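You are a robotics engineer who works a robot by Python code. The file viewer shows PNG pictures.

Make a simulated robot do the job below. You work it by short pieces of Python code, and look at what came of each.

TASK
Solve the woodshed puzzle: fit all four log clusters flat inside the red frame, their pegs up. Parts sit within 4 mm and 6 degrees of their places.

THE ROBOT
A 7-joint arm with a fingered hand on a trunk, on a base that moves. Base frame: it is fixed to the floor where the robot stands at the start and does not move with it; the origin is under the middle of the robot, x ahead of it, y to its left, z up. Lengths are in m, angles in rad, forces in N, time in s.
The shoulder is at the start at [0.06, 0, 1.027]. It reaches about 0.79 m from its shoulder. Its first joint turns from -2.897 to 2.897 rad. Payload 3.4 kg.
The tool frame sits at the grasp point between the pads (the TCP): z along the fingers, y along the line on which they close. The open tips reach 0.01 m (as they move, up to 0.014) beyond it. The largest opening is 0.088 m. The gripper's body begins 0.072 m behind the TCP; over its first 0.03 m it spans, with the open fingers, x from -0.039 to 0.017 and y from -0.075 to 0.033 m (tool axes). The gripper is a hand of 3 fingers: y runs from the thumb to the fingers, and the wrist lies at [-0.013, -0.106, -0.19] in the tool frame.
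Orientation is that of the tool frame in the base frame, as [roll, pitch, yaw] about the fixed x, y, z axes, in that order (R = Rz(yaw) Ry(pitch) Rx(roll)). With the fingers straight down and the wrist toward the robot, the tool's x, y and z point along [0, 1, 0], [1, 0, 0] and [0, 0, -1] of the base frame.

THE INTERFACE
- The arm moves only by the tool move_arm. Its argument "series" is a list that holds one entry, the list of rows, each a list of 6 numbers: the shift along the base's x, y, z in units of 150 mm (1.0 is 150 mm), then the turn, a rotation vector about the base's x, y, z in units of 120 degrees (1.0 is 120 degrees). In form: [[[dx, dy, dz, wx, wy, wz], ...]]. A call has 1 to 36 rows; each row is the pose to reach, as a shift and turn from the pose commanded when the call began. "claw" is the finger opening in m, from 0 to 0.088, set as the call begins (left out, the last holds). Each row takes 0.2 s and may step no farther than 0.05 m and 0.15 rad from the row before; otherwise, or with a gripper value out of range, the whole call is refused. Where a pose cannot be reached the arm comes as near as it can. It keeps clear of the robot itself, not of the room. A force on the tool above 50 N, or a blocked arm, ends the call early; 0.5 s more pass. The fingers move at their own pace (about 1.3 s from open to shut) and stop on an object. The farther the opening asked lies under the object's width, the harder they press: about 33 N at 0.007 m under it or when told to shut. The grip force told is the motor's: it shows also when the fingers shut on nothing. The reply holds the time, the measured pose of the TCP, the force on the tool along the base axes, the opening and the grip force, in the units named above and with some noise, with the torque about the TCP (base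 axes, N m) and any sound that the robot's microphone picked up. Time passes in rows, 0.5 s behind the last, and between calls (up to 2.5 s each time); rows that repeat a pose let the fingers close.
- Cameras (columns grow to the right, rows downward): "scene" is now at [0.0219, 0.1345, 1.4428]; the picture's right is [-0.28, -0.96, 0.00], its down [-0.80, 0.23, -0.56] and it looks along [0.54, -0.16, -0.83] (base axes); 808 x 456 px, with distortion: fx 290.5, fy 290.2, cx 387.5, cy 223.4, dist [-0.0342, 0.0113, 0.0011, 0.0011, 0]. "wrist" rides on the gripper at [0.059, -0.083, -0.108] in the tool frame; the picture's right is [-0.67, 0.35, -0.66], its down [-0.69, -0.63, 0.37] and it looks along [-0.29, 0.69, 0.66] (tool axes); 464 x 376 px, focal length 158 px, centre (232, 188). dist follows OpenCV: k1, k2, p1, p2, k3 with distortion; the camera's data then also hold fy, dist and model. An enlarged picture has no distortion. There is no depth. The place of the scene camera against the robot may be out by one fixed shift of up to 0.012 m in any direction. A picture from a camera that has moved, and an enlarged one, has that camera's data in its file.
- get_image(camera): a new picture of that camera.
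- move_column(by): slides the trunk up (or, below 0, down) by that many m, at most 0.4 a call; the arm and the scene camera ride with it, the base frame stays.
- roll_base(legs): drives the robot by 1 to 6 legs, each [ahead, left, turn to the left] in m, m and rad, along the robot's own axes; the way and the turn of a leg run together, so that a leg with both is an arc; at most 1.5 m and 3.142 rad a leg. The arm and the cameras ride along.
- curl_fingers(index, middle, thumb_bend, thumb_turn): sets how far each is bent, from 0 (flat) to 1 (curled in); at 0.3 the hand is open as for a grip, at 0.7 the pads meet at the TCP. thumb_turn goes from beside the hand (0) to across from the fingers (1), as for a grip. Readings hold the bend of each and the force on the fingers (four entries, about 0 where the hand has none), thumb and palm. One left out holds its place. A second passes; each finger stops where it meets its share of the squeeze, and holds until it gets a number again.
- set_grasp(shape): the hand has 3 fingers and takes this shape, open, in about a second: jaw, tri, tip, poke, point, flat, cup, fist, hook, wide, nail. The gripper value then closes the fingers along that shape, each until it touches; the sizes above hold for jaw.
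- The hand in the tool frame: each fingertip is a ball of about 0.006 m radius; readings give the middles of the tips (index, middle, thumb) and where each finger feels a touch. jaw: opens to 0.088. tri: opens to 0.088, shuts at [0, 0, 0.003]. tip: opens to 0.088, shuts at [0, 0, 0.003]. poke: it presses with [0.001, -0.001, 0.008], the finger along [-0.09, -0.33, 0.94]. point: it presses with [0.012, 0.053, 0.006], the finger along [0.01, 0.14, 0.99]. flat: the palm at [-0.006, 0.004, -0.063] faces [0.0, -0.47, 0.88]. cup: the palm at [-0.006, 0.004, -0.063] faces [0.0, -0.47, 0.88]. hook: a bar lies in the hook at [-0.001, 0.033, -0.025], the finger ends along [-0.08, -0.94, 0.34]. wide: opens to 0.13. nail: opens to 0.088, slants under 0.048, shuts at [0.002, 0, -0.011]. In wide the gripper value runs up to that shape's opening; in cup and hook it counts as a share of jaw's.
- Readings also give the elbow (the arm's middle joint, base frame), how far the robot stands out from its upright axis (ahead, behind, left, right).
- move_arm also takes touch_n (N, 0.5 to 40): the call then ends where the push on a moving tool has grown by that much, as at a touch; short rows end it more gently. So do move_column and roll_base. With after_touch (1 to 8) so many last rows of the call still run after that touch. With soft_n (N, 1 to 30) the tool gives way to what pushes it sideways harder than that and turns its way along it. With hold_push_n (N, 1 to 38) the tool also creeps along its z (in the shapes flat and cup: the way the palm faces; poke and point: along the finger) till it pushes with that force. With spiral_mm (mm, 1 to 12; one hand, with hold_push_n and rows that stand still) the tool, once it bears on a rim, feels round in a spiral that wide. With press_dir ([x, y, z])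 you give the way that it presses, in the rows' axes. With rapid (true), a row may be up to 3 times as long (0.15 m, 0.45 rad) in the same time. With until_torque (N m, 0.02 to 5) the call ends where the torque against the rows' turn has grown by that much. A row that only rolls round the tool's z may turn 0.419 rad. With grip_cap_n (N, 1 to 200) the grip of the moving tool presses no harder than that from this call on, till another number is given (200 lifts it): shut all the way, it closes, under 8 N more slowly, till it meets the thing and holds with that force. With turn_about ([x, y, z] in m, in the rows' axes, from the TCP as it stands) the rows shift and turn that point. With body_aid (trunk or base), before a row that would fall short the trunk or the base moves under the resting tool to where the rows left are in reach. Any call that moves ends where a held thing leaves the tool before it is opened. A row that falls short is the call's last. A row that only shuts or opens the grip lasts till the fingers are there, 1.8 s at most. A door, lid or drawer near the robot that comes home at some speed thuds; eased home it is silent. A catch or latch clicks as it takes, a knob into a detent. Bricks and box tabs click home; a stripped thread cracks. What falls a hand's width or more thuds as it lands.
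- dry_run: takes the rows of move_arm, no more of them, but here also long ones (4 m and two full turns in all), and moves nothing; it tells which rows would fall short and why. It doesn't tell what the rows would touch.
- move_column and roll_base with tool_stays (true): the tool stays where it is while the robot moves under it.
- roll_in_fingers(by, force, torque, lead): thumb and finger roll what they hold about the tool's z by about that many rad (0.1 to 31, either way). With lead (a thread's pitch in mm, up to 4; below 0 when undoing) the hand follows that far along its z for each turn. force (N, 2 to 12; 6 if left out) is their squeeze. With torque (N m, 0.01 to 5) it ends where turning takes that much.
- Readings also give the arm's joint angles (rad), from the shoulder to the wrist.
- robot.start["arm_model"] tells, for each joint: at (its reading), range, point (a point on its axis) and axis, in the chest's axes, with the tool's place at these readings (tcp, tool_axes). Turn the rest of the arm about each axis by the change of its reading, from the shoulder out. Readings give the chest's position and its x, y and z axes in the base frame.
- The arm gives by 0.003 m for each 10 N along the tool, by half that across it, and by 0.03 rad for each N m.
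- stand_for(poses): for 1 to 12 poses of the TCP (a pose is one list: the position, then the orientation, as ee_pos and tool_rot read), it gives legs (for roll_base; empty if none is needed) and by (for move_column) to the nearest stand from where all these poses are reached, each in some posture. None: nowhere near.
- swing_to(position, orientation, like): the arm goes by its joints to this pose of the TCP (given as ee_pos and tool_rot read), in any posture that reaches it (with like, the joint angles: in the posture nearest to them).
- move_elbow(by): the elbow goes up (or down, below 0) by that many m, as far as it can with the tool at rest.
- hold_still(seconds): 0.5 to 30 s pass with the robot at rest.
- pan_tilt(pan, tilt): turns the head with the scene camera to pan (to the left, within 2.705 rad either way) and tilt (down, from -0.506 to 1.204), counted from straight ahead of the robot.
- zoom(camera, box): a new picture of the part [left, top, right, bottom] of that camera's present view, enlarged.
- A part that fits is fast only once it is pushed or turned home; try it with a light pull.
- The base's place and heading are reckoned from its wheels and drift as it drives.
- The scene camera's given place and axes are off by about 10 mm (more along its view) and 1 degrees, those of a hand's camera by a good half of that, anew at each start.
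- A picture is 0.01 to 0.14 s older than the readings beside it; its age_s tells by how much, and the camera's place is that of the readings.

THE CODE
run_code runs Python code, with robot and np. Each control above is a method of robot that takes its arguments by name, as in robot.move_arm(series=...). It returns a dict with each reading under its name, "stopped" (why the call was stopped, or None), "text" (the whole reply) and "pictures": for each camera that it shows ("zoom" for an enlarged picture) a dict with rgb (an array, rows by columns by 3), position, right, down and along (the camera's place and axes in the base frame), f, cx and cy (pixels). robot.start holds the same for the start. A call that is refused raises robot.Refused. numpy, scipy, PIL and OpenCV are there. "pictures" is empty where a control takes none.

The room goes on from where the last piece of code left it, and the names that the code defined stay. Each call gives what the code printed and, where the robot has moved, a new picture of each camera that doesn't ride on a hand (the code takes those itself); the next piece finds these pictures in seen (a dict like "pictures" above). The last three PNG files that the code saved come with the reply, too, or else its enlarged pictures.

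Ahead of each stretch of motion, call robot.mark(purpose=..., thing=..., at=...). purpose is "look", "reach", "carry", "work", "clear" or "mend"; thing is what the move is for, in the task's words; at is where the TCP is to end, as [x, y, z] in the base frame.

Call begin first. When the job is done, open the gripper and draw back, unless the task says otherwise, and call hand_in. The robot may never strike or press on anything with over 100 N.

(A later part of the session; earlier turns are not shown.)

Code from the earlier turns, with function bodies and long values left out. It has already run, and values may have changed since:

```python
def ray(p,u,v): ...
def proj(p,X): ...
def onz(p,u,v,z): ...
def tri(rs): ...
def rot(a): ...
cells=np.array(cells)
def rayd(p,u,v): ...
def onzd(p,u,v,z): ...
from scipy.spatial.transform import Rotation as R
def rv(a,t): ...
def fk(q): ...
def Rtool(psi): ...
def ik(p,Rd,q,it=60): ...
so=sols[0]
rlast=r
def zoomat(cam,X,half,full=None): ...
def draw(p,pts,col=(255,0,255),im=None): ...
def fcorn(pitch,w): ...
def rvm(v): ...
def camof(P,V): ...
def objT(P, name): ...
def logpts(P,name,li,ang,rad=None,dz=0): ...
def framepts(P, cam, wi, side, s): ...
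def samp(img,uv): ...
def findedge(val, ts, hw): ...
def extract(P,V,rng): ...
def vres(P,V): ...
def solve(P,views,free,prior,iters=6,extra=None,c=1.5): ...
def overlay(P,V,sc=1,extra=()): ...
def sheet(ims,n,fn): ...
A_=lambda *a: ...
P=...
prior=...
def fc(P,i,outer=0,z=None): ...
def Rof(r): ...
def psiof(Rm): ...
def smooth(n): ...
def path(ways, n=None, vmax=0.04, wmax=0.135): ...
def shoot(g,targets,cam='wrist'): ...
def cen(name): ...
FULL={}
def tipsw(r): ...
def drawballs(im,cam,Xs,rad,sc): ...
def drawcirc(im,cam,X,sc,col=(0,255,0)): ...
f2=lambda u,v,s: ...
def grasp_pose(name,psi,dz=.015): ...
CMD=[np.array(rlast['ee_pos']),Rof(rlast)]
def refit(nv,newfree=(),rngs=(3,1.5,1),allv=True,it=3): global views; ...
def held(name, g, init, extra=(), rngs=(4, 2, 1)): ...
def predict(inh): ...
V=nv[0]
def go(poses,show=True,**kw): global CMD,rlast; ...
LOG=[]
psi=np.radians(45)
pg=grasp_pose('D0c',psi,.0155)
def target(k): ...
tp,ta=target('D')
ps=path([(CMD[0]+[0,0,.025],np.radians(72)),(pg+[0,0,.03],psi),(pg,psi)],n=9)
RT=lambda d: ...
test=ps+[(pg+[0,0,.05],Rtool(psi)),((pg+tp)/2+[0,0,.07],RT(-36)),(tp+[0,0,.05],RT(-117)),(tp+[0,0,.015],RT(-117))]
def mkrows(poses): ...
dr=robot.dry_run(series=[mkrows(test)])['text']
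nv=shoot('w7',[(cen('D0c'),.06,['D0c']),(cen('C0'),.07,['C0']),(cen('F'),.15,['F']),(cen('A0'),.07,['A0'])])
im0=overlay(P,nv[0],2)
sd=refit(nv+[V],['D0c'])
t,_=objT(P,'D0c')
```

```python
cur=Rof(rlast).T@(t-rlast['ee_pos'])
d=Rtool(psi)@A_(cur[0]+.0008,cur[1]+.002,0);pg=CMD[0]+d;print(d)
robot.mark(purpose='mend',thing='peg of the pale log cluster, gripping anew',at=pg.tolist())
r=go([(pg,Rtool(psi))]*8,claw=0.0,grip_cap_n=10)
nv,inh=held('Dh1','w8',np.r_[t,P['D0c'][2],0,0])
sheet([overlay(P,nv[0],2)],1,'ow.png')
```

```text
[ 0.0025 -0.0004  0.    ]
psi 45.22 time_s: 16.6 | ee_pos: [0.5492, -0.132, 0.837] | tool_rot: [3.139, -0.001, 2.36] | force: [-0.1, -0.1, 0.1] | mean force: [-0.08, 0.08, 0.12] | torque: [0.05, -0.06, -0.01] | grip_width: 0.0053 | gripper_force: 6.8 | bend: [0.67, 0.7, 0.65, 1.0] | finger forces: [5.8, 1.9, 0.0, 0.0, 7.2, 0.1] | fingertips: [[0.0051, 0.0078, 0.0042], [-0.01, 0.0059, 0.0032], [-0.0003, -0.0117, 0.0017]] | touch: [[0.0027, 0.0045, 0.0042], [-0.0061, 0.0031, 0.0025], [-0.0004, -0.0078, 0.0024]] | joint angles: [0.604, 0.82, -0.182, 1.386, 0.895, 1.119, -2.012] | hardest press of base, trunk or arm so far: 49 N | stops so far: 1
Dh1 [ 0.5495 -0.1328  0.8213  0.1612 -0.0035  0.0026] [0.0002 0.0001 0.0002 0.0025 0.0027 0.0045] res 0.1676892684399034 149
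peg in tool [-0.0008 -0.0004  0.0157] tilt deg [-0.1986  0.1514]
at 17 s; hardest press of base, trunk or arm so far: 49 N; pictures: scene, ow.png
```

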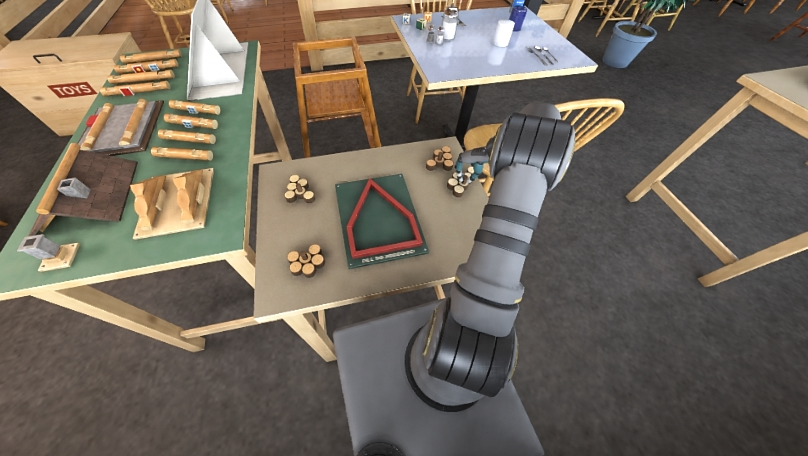

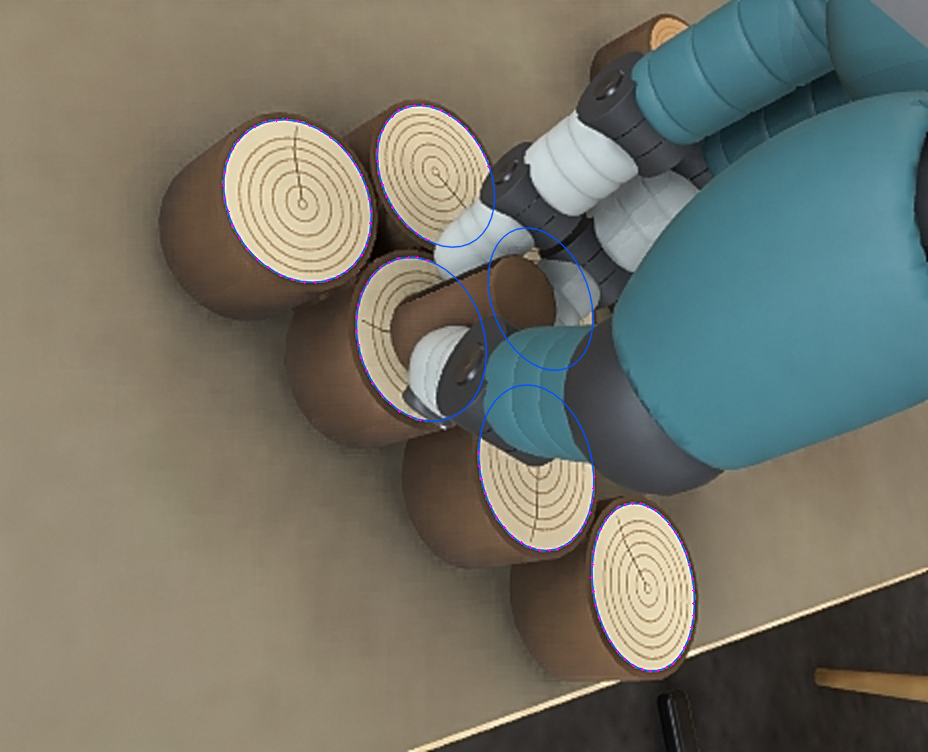

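```python
pl_=CMD[0]+[0,0,.035]
robot.mark(purpose='carry',thing='pale log cluster',at=pl_.tolist())
r=go([(CMD[0]+[0,0,z],Rtool(psi)) for z in (0.002,0.006,.013,.021,.029,.035)])
nv,inh=held('Dh2','w9',predict(inh))
sheet([overlay(P,nv[0],2)],1,'ow.png')
```

```text
psi 44.82 time_s: 18.3 | ee_pos: [0.547, -0.1323, 0.8711] | tool_rot: [3.14, 0.0, 2.353] | force: [0.1, 0.2, -1.1] | torque: [0.01, 0.02, 0.0] | grip_width: 0.0048 | gripper_force: 7.2 | bend: [0.67, 0.7, 0.65, 1.0] | finger forces: [5.9, 2.0, 0.0, 0.1, 7.2, 0.0] | fingertips: [[0.0051, 0.0078, 0.0042], [-0.01, 0.0059, 0.0032], [-0.0003, -0.0117, 0.0017]] | touch: [[0.0028, 0.0049, 0.0039], [-0.0055, 0.0031, 0.0034], [-0.0005, -0.0077, 0.0022]] | joint angles: [0.595, 0.745, -0.192, 1.388, 0.867, 1.164, -1.951] | hardest press of base, trunk or arm so far: 49 N | stops so far: 1
Dh2 [ 0.548  -0.1343  0.8566  0.1672 -0.0306  0.0456] [0.0002 0.0001 0.0002 0.0025 0.0025 0.0041] res 0.180559596850923 152
peg in tool [-0.0021 -0.0008  0.0145] tilt deg [-1.7538  2.6128]
at 18 s; hardest press of base, trunk or arm so far: 49 N; pictures: scene, ow.png
```

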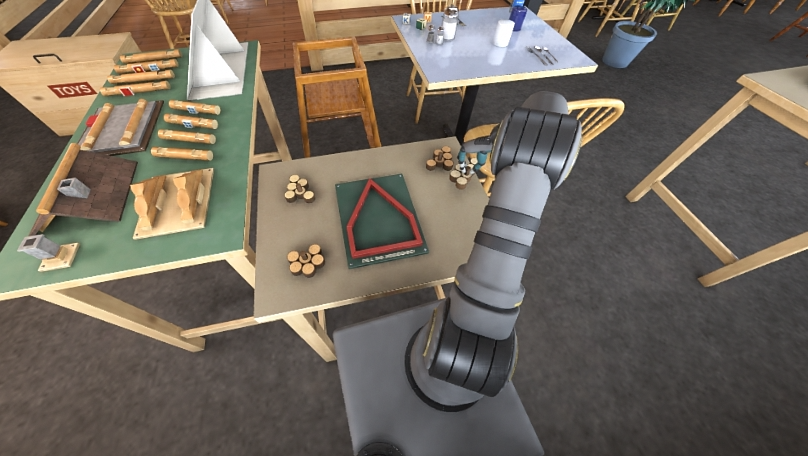

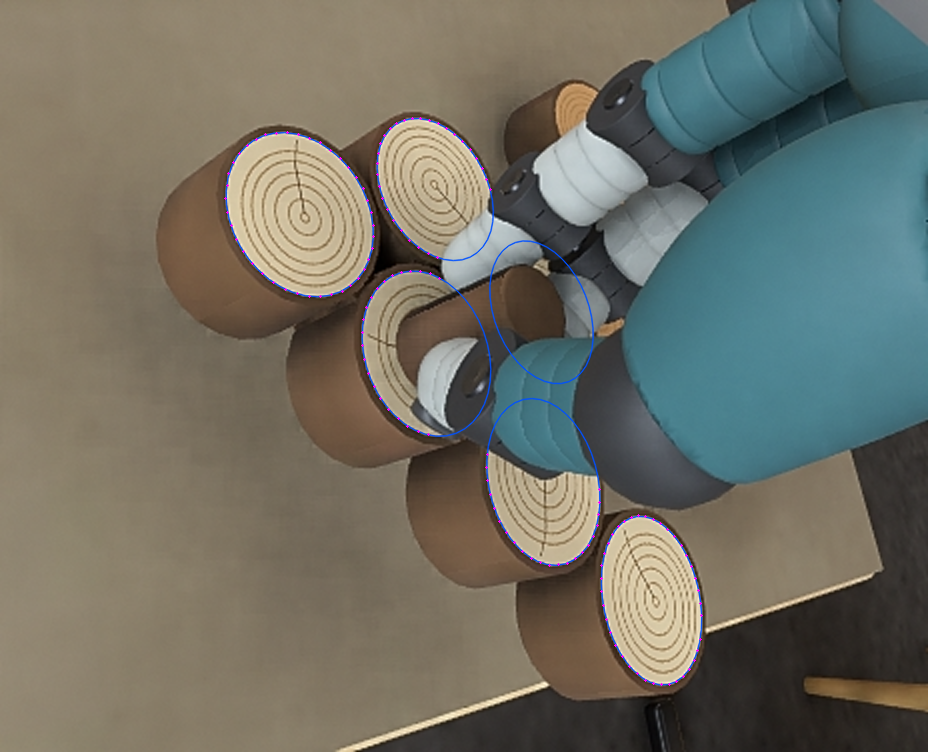

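```python
src3=r'''
def decomp(Rm):
    z=-Rm[:,2];ax=np.cross([0,0,1.],z);tl=ax/max(1e-12,np.linalg.norm(ax))*np.arccos(min(1,z[2]))
    return psiof(rvm(tl).T@Rm),tl[:2]
def comp(psi,tl): return rvm(np.r_[tl,0])@Rtool(psi)
def path(ways,n=None,vmax=.04,wmax=.135):
    # ways: list of (pos, psi[, tilt]); a rounded path through them from the commanded pose
    a0,t0=decomp(CMD[1])
    pts=np.array([np.r_[CMD[0],a0,t0]]+[np.r_[w[0],w[1],w[2] if len(w)>2 else [0,0]] for w in ways])
    for _ in range(3):
        if len(pts)<3: break
        new=[pts[0]]
        for i in range(len(pts)-1):
            a,b=pts[i],pts[i+1]
            if i>0: new.append(.75*a+.25*b)
            if i<len(pts)-2: new.append(.25*a+.75*b)
        pts=np.array(new+[pts[-1]])
    d=np.diff(pts,axis=0);L=np.r_[0,np.cumsum(np.maximum(np.linalg.norm(d[:,:3],axis=1)/vmax,np.linalg.norm(d[:,3:],axis=1)/wmax)+1e-9)]
    n=n or max(2,int(np.ceil(L[-1]*1.33)))
    s=smooth(n)*L[-1];q=np.stack([np.interp(s,L,pts[:,i]) for i in range(6)],1)
    return [(x[:3],comp(x[3],x[4:])) for x in q]
def Rcam(p):
    U,_,Vt=np.linalg.svd(np.stack([p['right'],p['down'],p['along']],1));return U@Vt
def toolof(p):
    Rt=Rcam(p)@CT_R.T;return p['position']-Rt@CT_p,Rt
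def inhand(name,g):
    t,Ro=objT(P,name);p,Rt=toolof(FULL[g]);return (Rt.T@(t-p),Rt.T@Ro)
def toolfor(inh,t,ang):
    Rt=rv(A_(0,0,1),ang)@inh[1].T;return t-Rt@inh[0],Rt
'''
exec(src3)
pairs=[(robot.start,robot.start['pictures']['wrist'])]+list(zip(LOG,[FULL[g] for g in('w7','w8','w9')]))
cps=np.array([Rof(r).T@(p['position']-r['ee_pos']) for r,p in pairs]);print(cps)
crs=R.from_matrix([Rof(r).T@Rcam(p) for r,p in pairs]);print((crs*crs.mean().inv()).as_rotvec())
CT_p=cps.mean(0);CT_R=crs.mean().as_matrix()
for r,p in pairs: print(toolof(p)[0]-r['ee_pos'])
print([list(r['pictures']) for r in LOG])
inh=inhand('Dh2','w9');print(inh[0],inhand('Dh1','w8')[0])
tp,ta=target('D');ph,Rh=toolfor(inh,tp+[0,0,.0145+.009],ta);ah,th=decomp(Rh);print(ph,np.degrees(ah),np.degrees(th))
a0=decomp(CMD[1])[0]
ps=path([(.8*CMD[0]+.2*ph+[0,0,.02],.8*a0+.2*ah,.2*th),(.15*CMD[0]+.85*ph+[0,0,.025],.15*a0+.85*ah,.85*th),(ph,ah,th)])
dr=robot.dry_run(series=[mkrows(ps)])['text'];print(len(ps),dr)
```

```text
[[ 0.0589 -0.0827 -0.1086]
 [ 0.0595 -0.0833 -0.1081]
 [ 0.0593 -0.0822 -0.1081]
 [ 0.0579 -0.0819 -0.1095]]
[[-0.0007 -0.001   0.0019]
 [-0.0005 -0.0002 -0.0008]
 [ 0.0002  0.0001 -0.0015]
 [ 0.001   0.0011  0.0004]]
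[-0.0002 -0.0003  0.0002]
[-0.0009  0.     -0.0005]
[-0.0001  0.0006 -0.0005]
[ 0.001  -0.0003  0.0008]
[[], [], []]
[-0.0012 -0.0013  0.0153] [-0.0014 -0.0008  0.0152]
[0.5618 0.1382 0.8678] -119.16984267994091 [-2.4659  1.9899]
29 every row is in reach
fingertips at the last pose, as now bent (base frame): [[0.562, 0.128, 0.864], [0.55, 0.137, 0.865], [0.567, 0.148, 0.865]]
at 18 s; hardest press of base, trunk or arm so far: 49 N; pictures: scene
```

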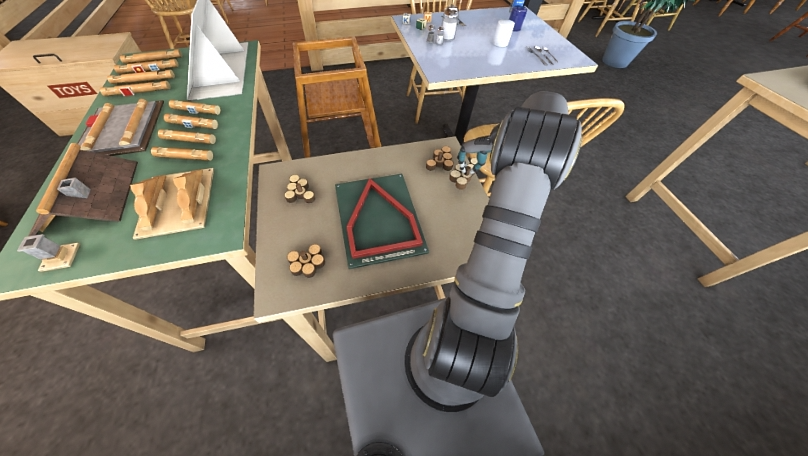

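```python
robot.mark(purpose='carry',thing='pale log cluster to the roof of the frame',at=ph.tolist())
r=go(ps)
def predict(inh):
    p,Rt=toolof(robot.get_image(camera='wrist')['pictures']['wrist']);t=p+Rt@inh[0];Ro=Rt@inh[1]
    z=Ro[:,2];ax=np.cross([0,0,1.],z);tl=ax/max(1e-9,np.linalg.norm(ax))*np.arccos(min(1,z[2]));Ry=rvm(tl).T@Ro
    return np.r_[t,np.arctan2(Ry[1,0],Ry[0,0]),tl[:2]]
nv,_=held('Dh3','w10',predict(inh),extra=[(cen('F'),.13,['F'])]+[(cen(k),.07,[k]) for k in('A0','B0','C0')])
sheet([overlay(P,V,2 if i<2 else 1) for i,V in enumerate(nv[:2])],2,'ow.png')
sheet([FULL['w10']['rgb']]+[overlay(P,V) for V in nv[2:]],4,'ow2.png')
```

```text
psi -118.9 time_s: 25.4 | ee_pos: [0.5605, 0.1366, 0.8663] | tool_rot: [3.087, 0.01, -0.505] | force: [-0.1, 0.5, -0.1] | torque: [-0.01, 0.04, 0.0] | grip_width: 0.0046 | gripper_force: 6.9 | bend: [0.67, 0.7, 0.65, 1.0] | finger forces: [6.6, 3.8, 0.0, 0.0, 7.1, 0.1] | fingertips: [[0.0051, 0.0078, 0.0042], [-0.0096, 0.0063, 0.0036], [-0.0003, -0.0117, 0.0017]] | touch: [[0.0023, 0.0048, 0.0045], [-0.0063, 0.0044, 0.0027], [-0.0012, -0.0087, 0.0033]] | joint angles: [-0.96, 1.356, -1.384, 1.264, 0.628, 1.641, 1.806] | hardest press of base, trunk or arm so far: 49 N | stops so far: 1
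Dh3 [ 0.5607  0.14    0.851  -2.6913  0.0059 -0.0136] [0.0002 0.0001 0.0002 0.0026 0.0028 0.0041] res 0.1956675009544263 150
peg in tool [-0.0013 -0.0039  0.0151] tilt deg [ 0.3376 -0.777 ]
at 25 s; hardest press of base, trunk or arm so far: 49 N; pictures: scene, ow.png, ow2.png
```

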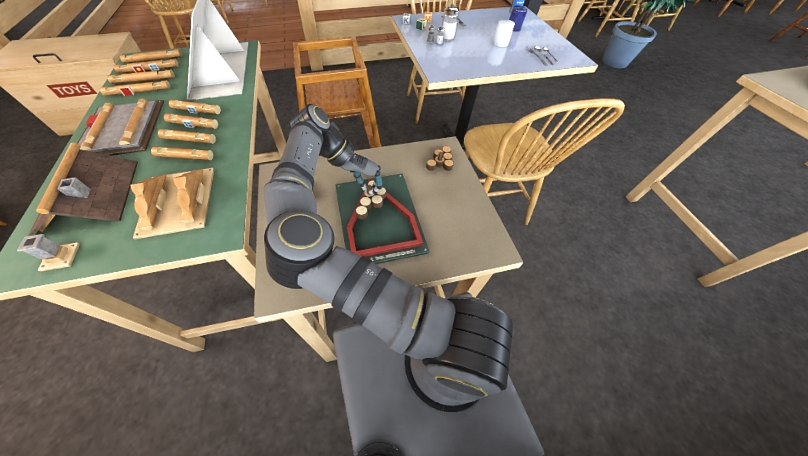

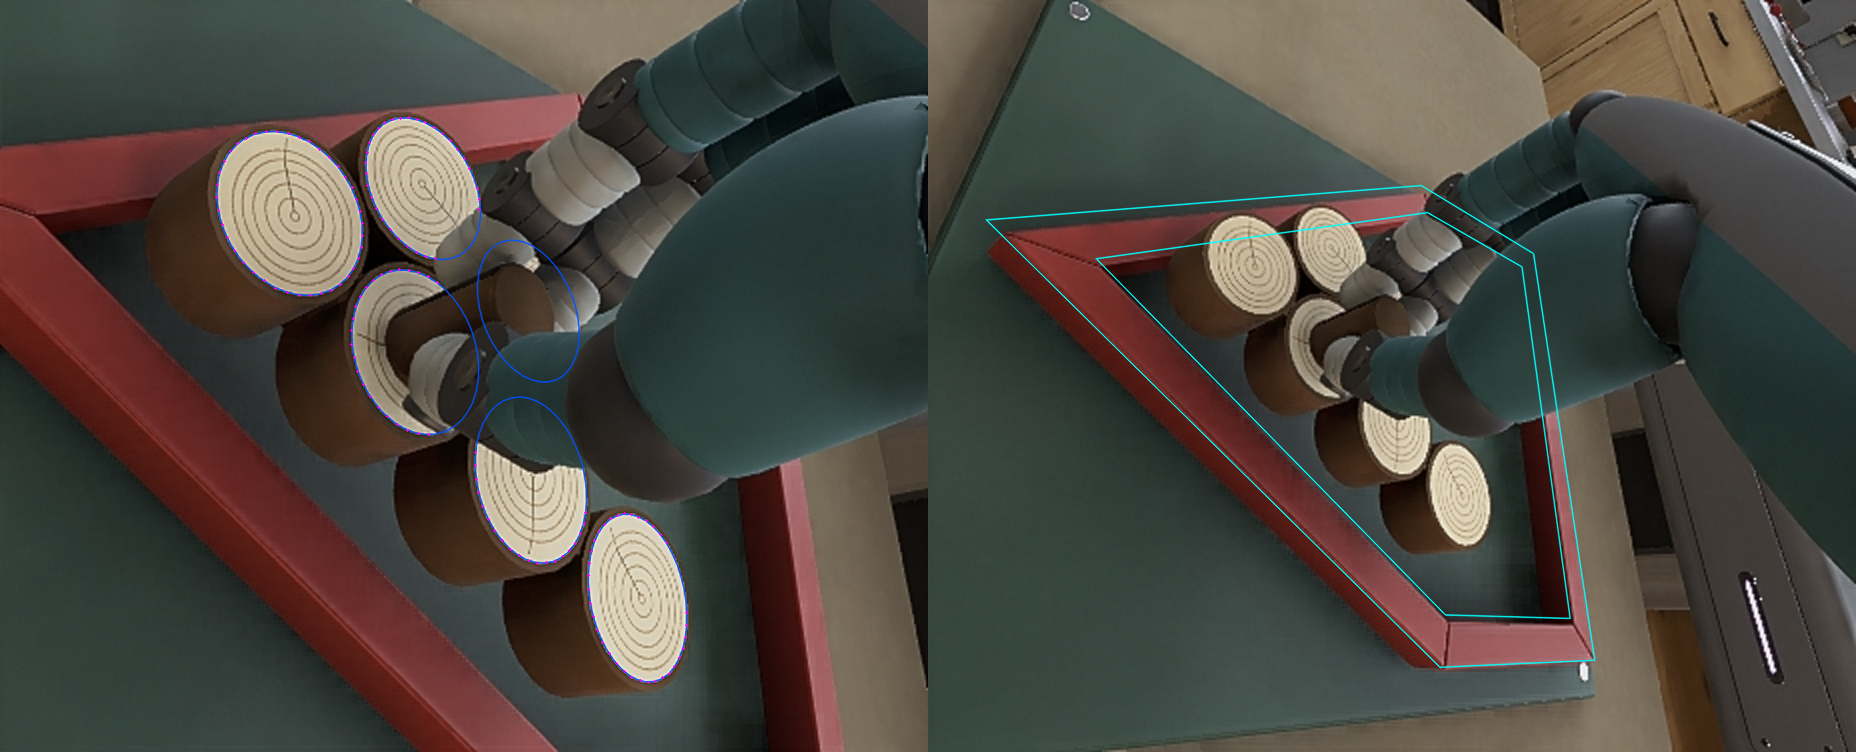

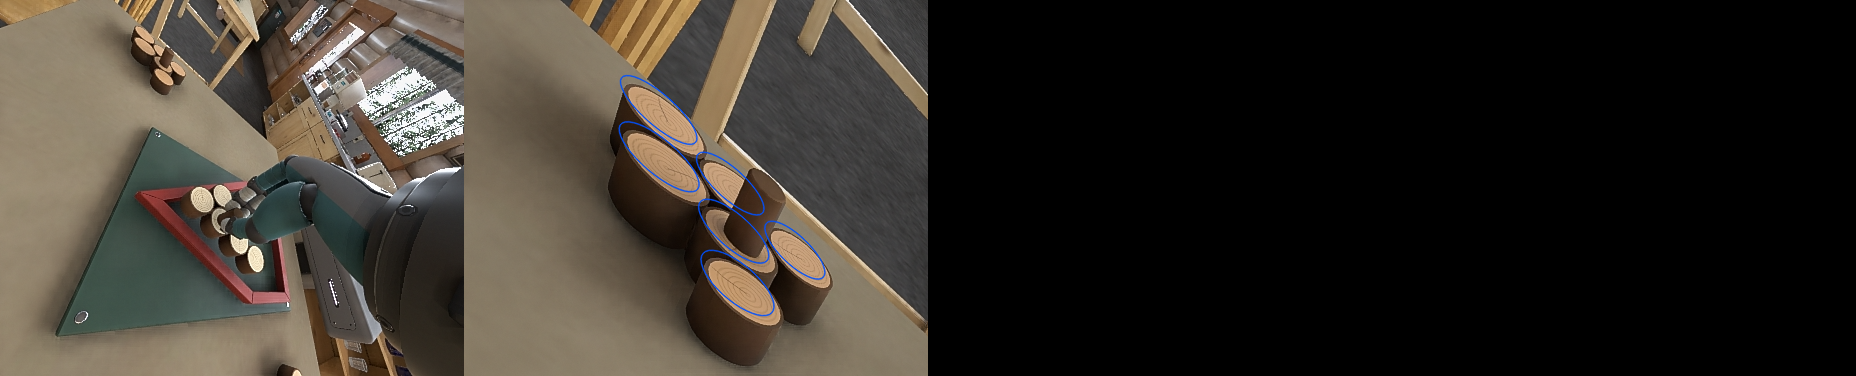

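```python
nv[0]['objs']=['Dh3','F'];nv[1]['objs']=['F']
ns=shoot('s10',[(cen('Dh3'),.07,['Dh3','F']),(cen('F'),.135,['F']),(cen('C0'),.07,['C0'])],cam='scene')
sd=refit(nv+ns,['Dh3'],rngs=(5,3,1.5,1))
for k in ['cam_wrist','cam_scene','Dh3','F','zt','zb','zf','fw','ft','rr','pitch','n_w10','n_s10','n_w7','n_w4','n_w2']: print(k,P[k],sd[k])
tp,ta=target('D');print('offset',P['Dh3'][:3]-tp,np.degrees(P['Dh3'][3]-ta))
sheet([overlay(P,V,2) for V in nv[:2]],2,'ow.png')
sheet([overlay(P,V,1.15) for V in ns[:2]],2,'os.png')
```

```text
med res [0.25, 0.34, 0.31, 0.26, 0.19, 0.21]
cam_wrist [-0.0024  0.0026 -0.0093  0.008  -0.0062 -0.0124] [0.0007 0.0007 0.0008 0.0021 0.0013 0.0021]
cam_scene [ 0.0068  0.0132 -0.0021  0.0013  0.0078 -0.006 ] [0.0017 0.0008 0.0015 0.0007 0.0019 0.0027]
Dh3 [ 0.5614  0.1392  0.8517 -2.6843  0.0058 -0.0132] [0.0005 0.0003 0.001  0.0034 0.002  0.002 ]
F [ 0.4275  0.1342 -1.6406] [0.0005 0.0004 0.0033]
zt [0.8017] [0.001]
zb [0.809] [0.001]
zf [0.8237] [0.001]
fw [0.0149] [0.]
ft [0.0131] [0.0001]
rr [0.0012 0.0023] [0.0003 0.0003]
pitch [0.0301] [0.0001]
n_w10 [ 0.0003 -0.0002  0.0005 -0.0006 -0.0001  0.0003] [0.0004 0.0004 0.0002 0.0008 0.0009 0.0007]
n_s10 [-0.0002 -0.0001  0.0004  0.0003  0.0001  0.    ] [0.0003 0.0003 0.0003 0.0007 0.0007 0.0007]
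n_w7 [ 0.0001 -0.0003  0.0002 -0.0006  0.0007 -0.0004] [0.0003 0.0003 0.0002 0.0006 0.0008 0.0007]
n_w4 [ 0.0003  0.0005 -0.0005  0.0008 -0.0005  0.0003] [0.0002 0.0002 0.0002 0.0007 0.0007 0.0008]
n_w2 [-0.0003 -0.0003 -0.0008 -0.0003  0.0013 -0.0009] [0.0002 0.0002 0.0002 0.0005 0.0006 0.0006]
offset [ 0.0028 -0.0009  0.0227] 0.20362297617793845
at 25 s; hardest press of base, trunk or arm so far: 49 N; pictures: ow.png, os.png
```

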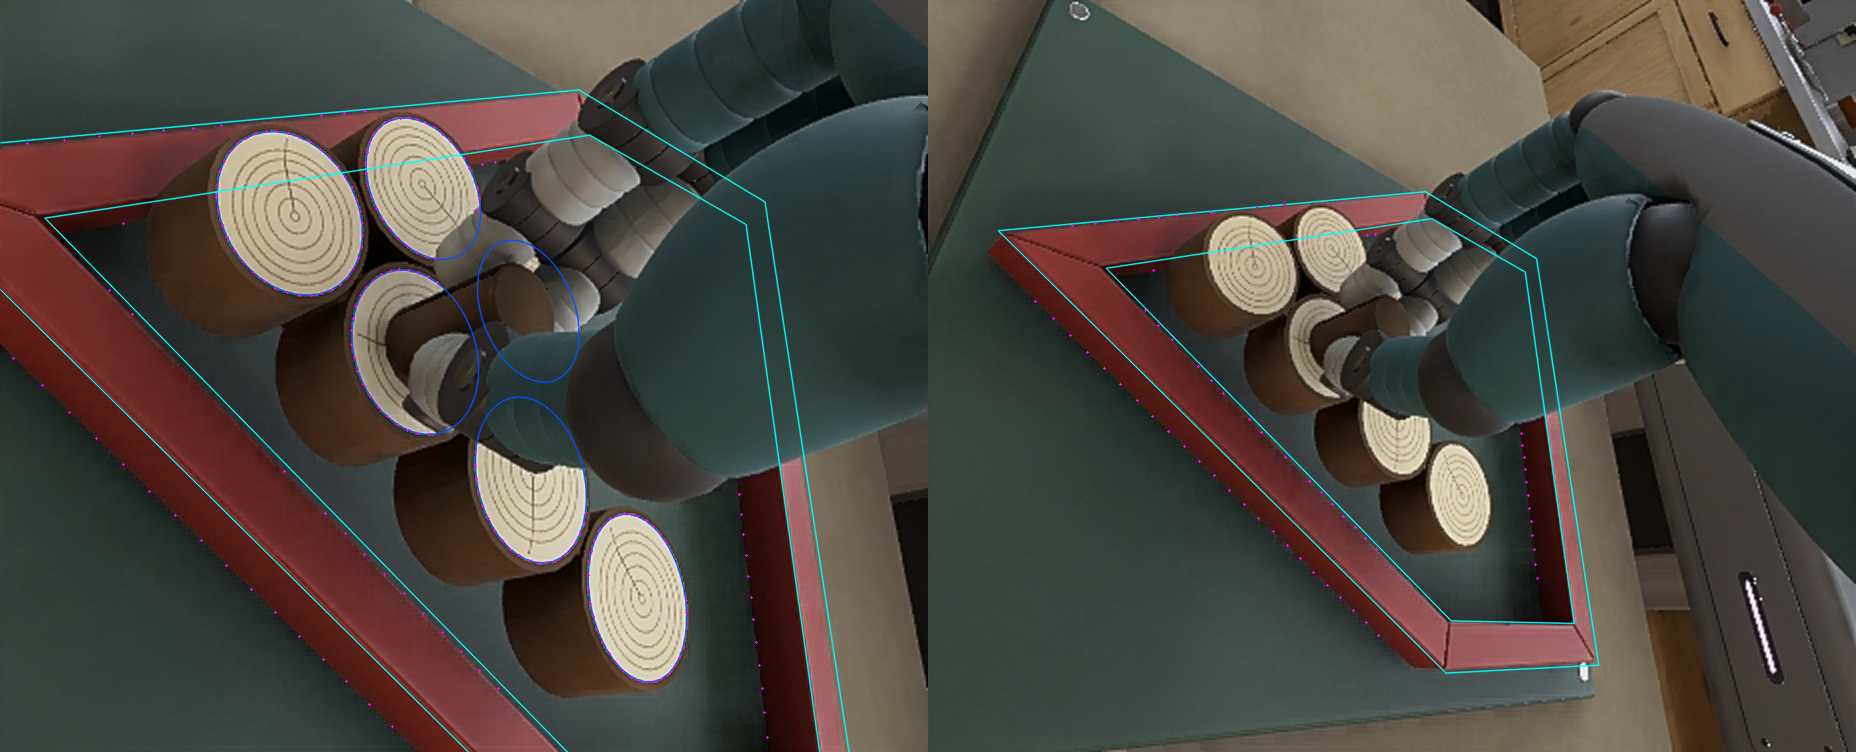

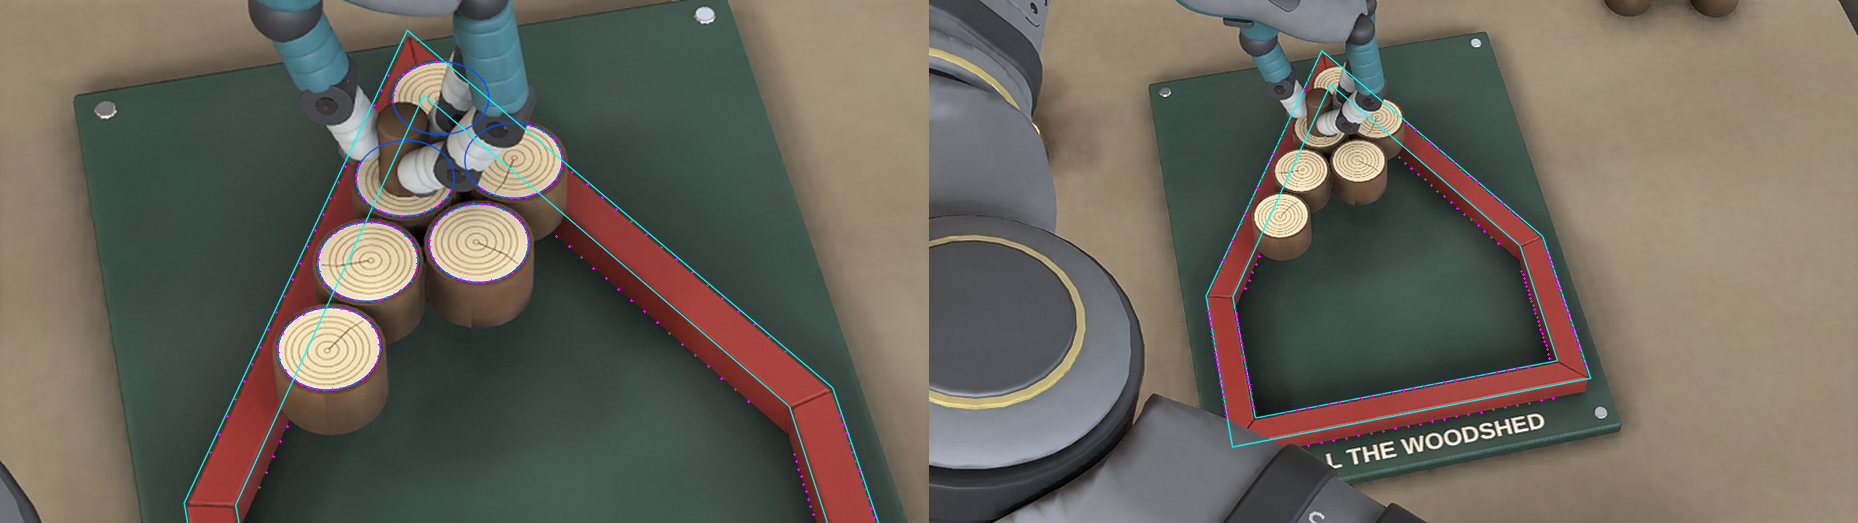

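```python
def cmdfor(name,t_des,ang,level=1.0):
    # commanded tool pose that takes the held cluster from its measured pose to the wanted one
    t,Ro=objT(P,name);Rd=rvm(np.r_[P[name][4:]*(1-level),0])@rv(A_(0,0,1),ang);D=Rd@Ro.T
    Rn=D@CMD[1];a,tl=decomp(Rn)
    return t_des+D@(CMD[0]-t),a,tl
def uv(du,dv,dz=0): return np.r_[rot(P['F'][2])@[du,dv],dz]
def report(name):
    tp,ta=target(name[0]);t,Ro=objT(P,name);d=t-tp
    print(name,'offset u,v,z mm',np.round(np.r_[rot(-P['F'][2])@d[:2],d[2]]*1000,2),'deg',round(np.degrees((P[name][3 if len(P[name])==6 else 2]-ta+np.pi)%(2*np.pi)-np.pi),2),'tilt',np.degrees(P[name][4:]) if len(P[name])==6 else '')
inh=inhand('Dh3','w10')
p1,a1,t1=cmdfor('Dh3',tp+uv(0,-.0025,.002),ta)
robot.mark(purpose='carry',thing='pale log cluster into the frame',at=p1.tolist())
R1=comp(a1,t1)
r=go([((CMD[0]+p1+[0,0,.019])/2,comp((a1+decomp(CMD[1])[0])/2,(t1+decomp(CMD[1])[1])/2))]+[(p1+[0,0,z],R1) for z in(.017,.012,.007,.003,0)],touch_n=3)
def look(k,tag,inh,others=(),scene=True):
    name=k+'h'+tag
    nv,_=held(name,'w'+tag,predict(inh),extra=[(cen('F'),.12,['F']+list(others))])
    nv[0]['objs']=[name,'F']+list(others)
    ns=shoot('s'+tag,[(cen(name),.07,[name,'F']+list(others)),(cen('F'),.135,['F']+list(others))],cam='scene') if scene else []
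    fr=[name,'n_w'+tag]+(['n_s'+tag] if scene else [])
    pr=dict(prior)
    for g in fr[1:]: pr[g]=(0,A_(.001,.001,.001,.003,.003,.003))
    for rng in(3,1.5,1):
        for V in nv+ns: extract(P,V,rng)
        sd=solve(P,nv+ns,fr,pr,3)
    print('res',[round(float(np.median(np.abs(vres(P,V)))),2) if len(vres(P,V)) else None for V in nv+ns],'n',P['n_w'+tag],'sd',sd[name])
    report(name)
    sheet([overlay(P,V,2) for V in nv[:2]],2,'ow.png')
    if scene: sheet([overlay(P,V,1.15) for V in ns[:2]],2,'os.png')
    return name,nv,ns,inhand(name,'w'+tag)
name,nv,ns,inh=look('D','11',inh)
```

```text
psi -119.39 time_s: 27.2 | ee_pos: [0.557, 0.139, 0.8467] | tool_rot: [3.073, 0.015, -0.514] | force: [0.6, 0.1, -0.5] | torque: [0.03, -0.05, 0.03] | grip_width: 0.0046 | gripper_force: 7.6 | bend: [0.67, 0.7, 0.65, 1.0] | finger forces: [6.8, 3.3, 0.0, 0.0, 6.9, 0.0] | fingertips: [[0.0051, 0.0078, 0.0042], [-0.0096, 0.0063, 0.0036], [-0.0003, -0.0117, 0.0017]] | touch: [[0.0027, 0.0045, 0.0048], [-0.0059, 0.0046, 0.0029], [0.0001, -0.0075, 0.0029]] | joint angles: [-0.967, 1.401, -1.375, 1.276, 0.661, 1.628, 1.82] | hardest press of base, trunk or arm so far: 49 N | stops so far: 1
Dh11 [ 0.5562  0.1398  0.8323 -2.7079 -0.0034 -0.0067] [0.0002 0.0001 0.0003 0.0031 0.0036 0.0053] res 0.18075161019017758 110
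peg in tool [-0.0009 -0.0013  0.0143] tilt deg [-0.196  -0.3843]
res [0.23, 0.15, 0.28, 0.27] n [ 0.001   0.0001 -0.0004  0.0019 -0.0003 -0.0012] sd [0.0001 0.0001 0.0001 0.0012 0.0025 0.0024]
Dh11 offset u,v,z mm [ 0.28 -1.49  2.86] deg -1.17 tilt [-0.1287 -0.361 ]
at 27 s; hardest press of base, trunk or arm so far: 49 N; pictures: scene, ow.png, os.png
```

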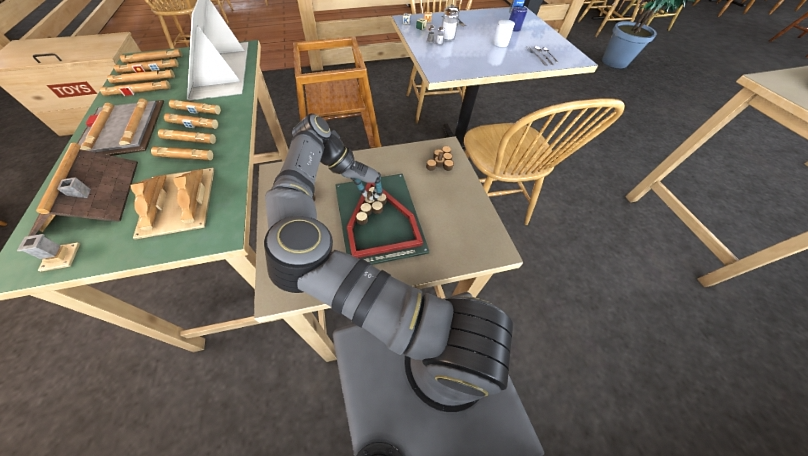

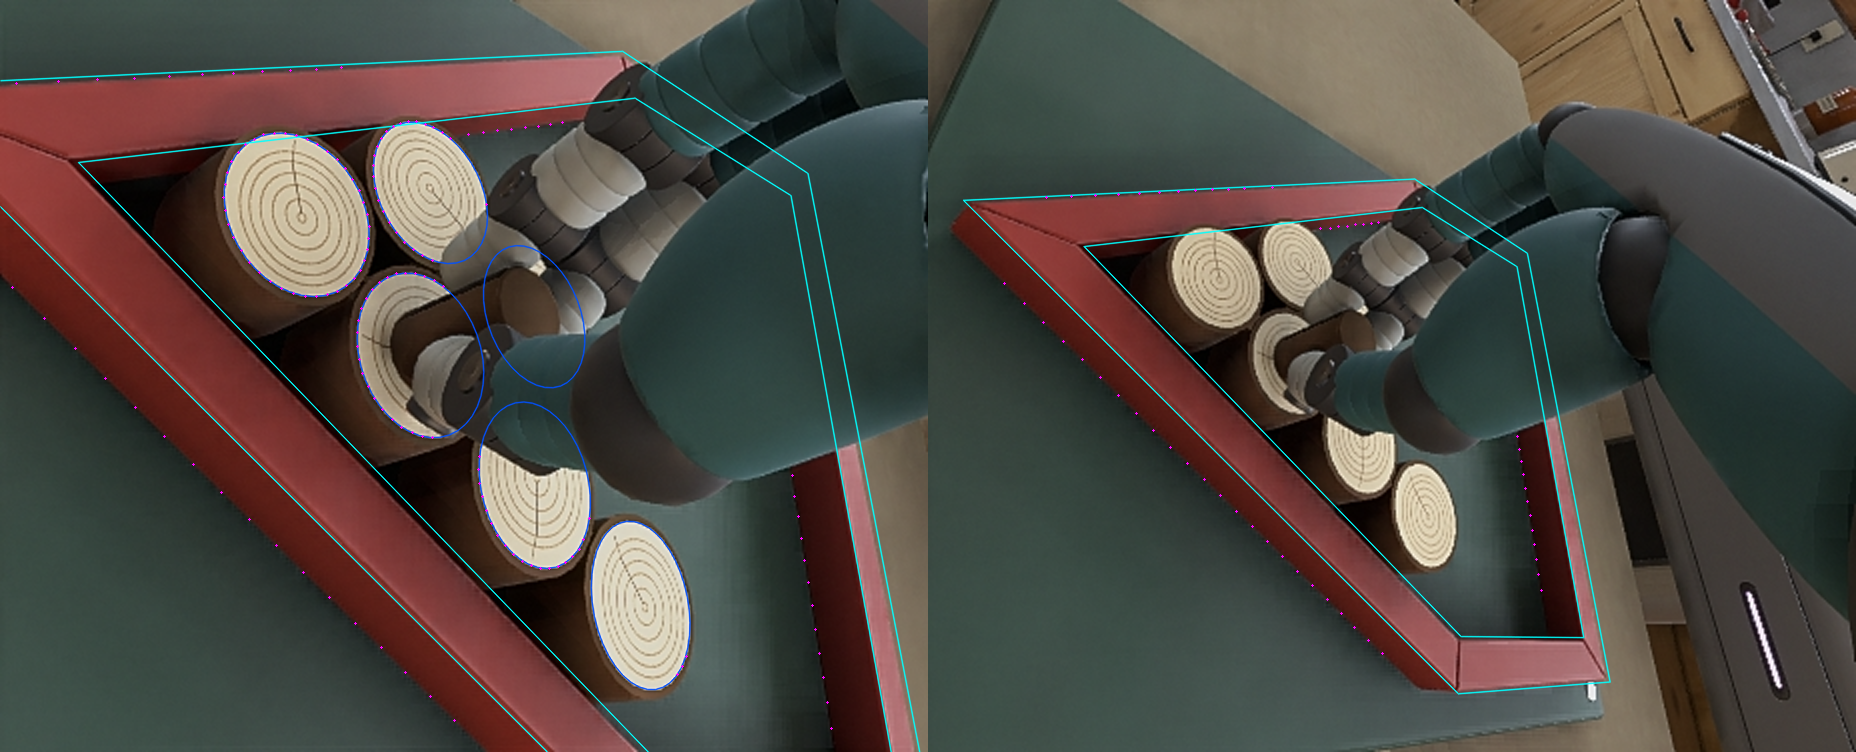

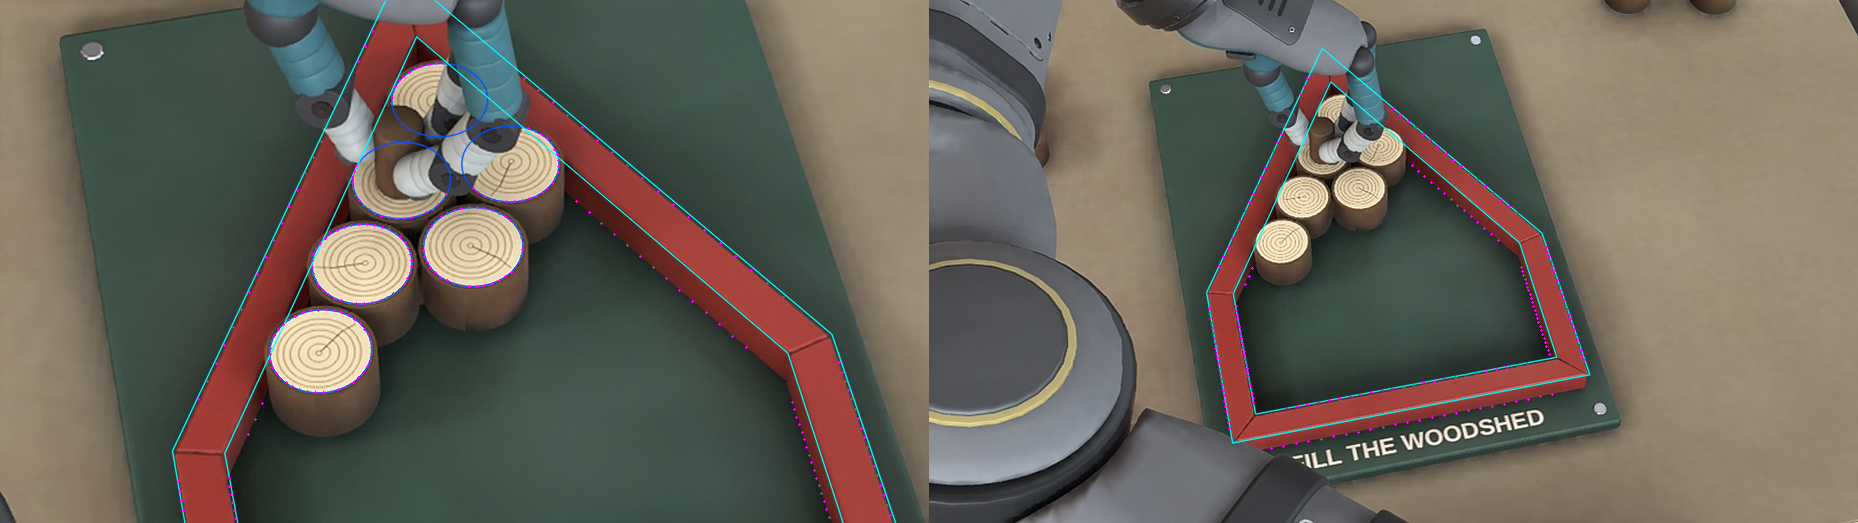

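```python
p1,a1,t1=cmdfor(name,tp+uv(-.0002,.0012,-.0005),ta);R1=comp(a1,t1)
robot.mark(purpose='carry',thing='pale log cluster down in the roof corner',at=p1.tolist())
r=go([(p1+[0,0,z],R1) for z in(.002,.001,0)],touch_n=3)
name,nv,ns,inh=look('D','12',inh)
```

```text
psi -118.43 time_s: 28.1 | ee_pos: [0.5591, 0.1389, 0.8453] | tool_rot: [3.07, 0.025, -0.498] | force: [0.4, 1.0, 2.1] | torque: [0.0, 0.0, -0.01] | grip_width: 0.0046 | gripper_force: 7.0 | bend: [0.67, 0.7, 0.65, 1.0] | finger forces: [6.7, 3.2, 0.1, 0.0, 7.6, 0.0] | fingertips: [[0.0051, 0.0078, 0.0042], [-0.0096, 0.0063, 0.0036], [-0.0003, -0.0117, 0.0017]] | touch: [[0.0026, 0.0052, 0.0035], [-0.0058, 0.0031, 0.0036], [0.0004, -0.0079, 0.0024]] | joint angles: [-0.958, 1.407, -1.368, 1.258, 0.658, 1.627, 1.81] | hardest press of base, trunk or arm so far: 49 N | stops so far: 1
Dh12 [ 0.5585  0.1395  0.831  -2.6898 -0.003  -0.0003] [0.0002 0.0001 0.0002 0.0028 0.0032 0.0049] res 0.19909812383008568 135
peg in tool [-0.0005 -0.0013  0.0142] tilt deg [-0.1725 -0.0184]
res [0.25, 0.17, 0.34, 0.23] n [ 0.001   0.0009 -0.0012  0.0021 -0.0009 -0.0012] sd [0.0001 0.0001 0.0001 0.0011 0.0024 0.0023]
Dh12 offset u,v,z mm [-0.41  0.79  0.75] deg -0.17 tilt [-0.0602 -0.0782]
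at 28 s; hardest press of base, trunk or arm so far: 49 N; pictures: scene, ow.png, os.png
```

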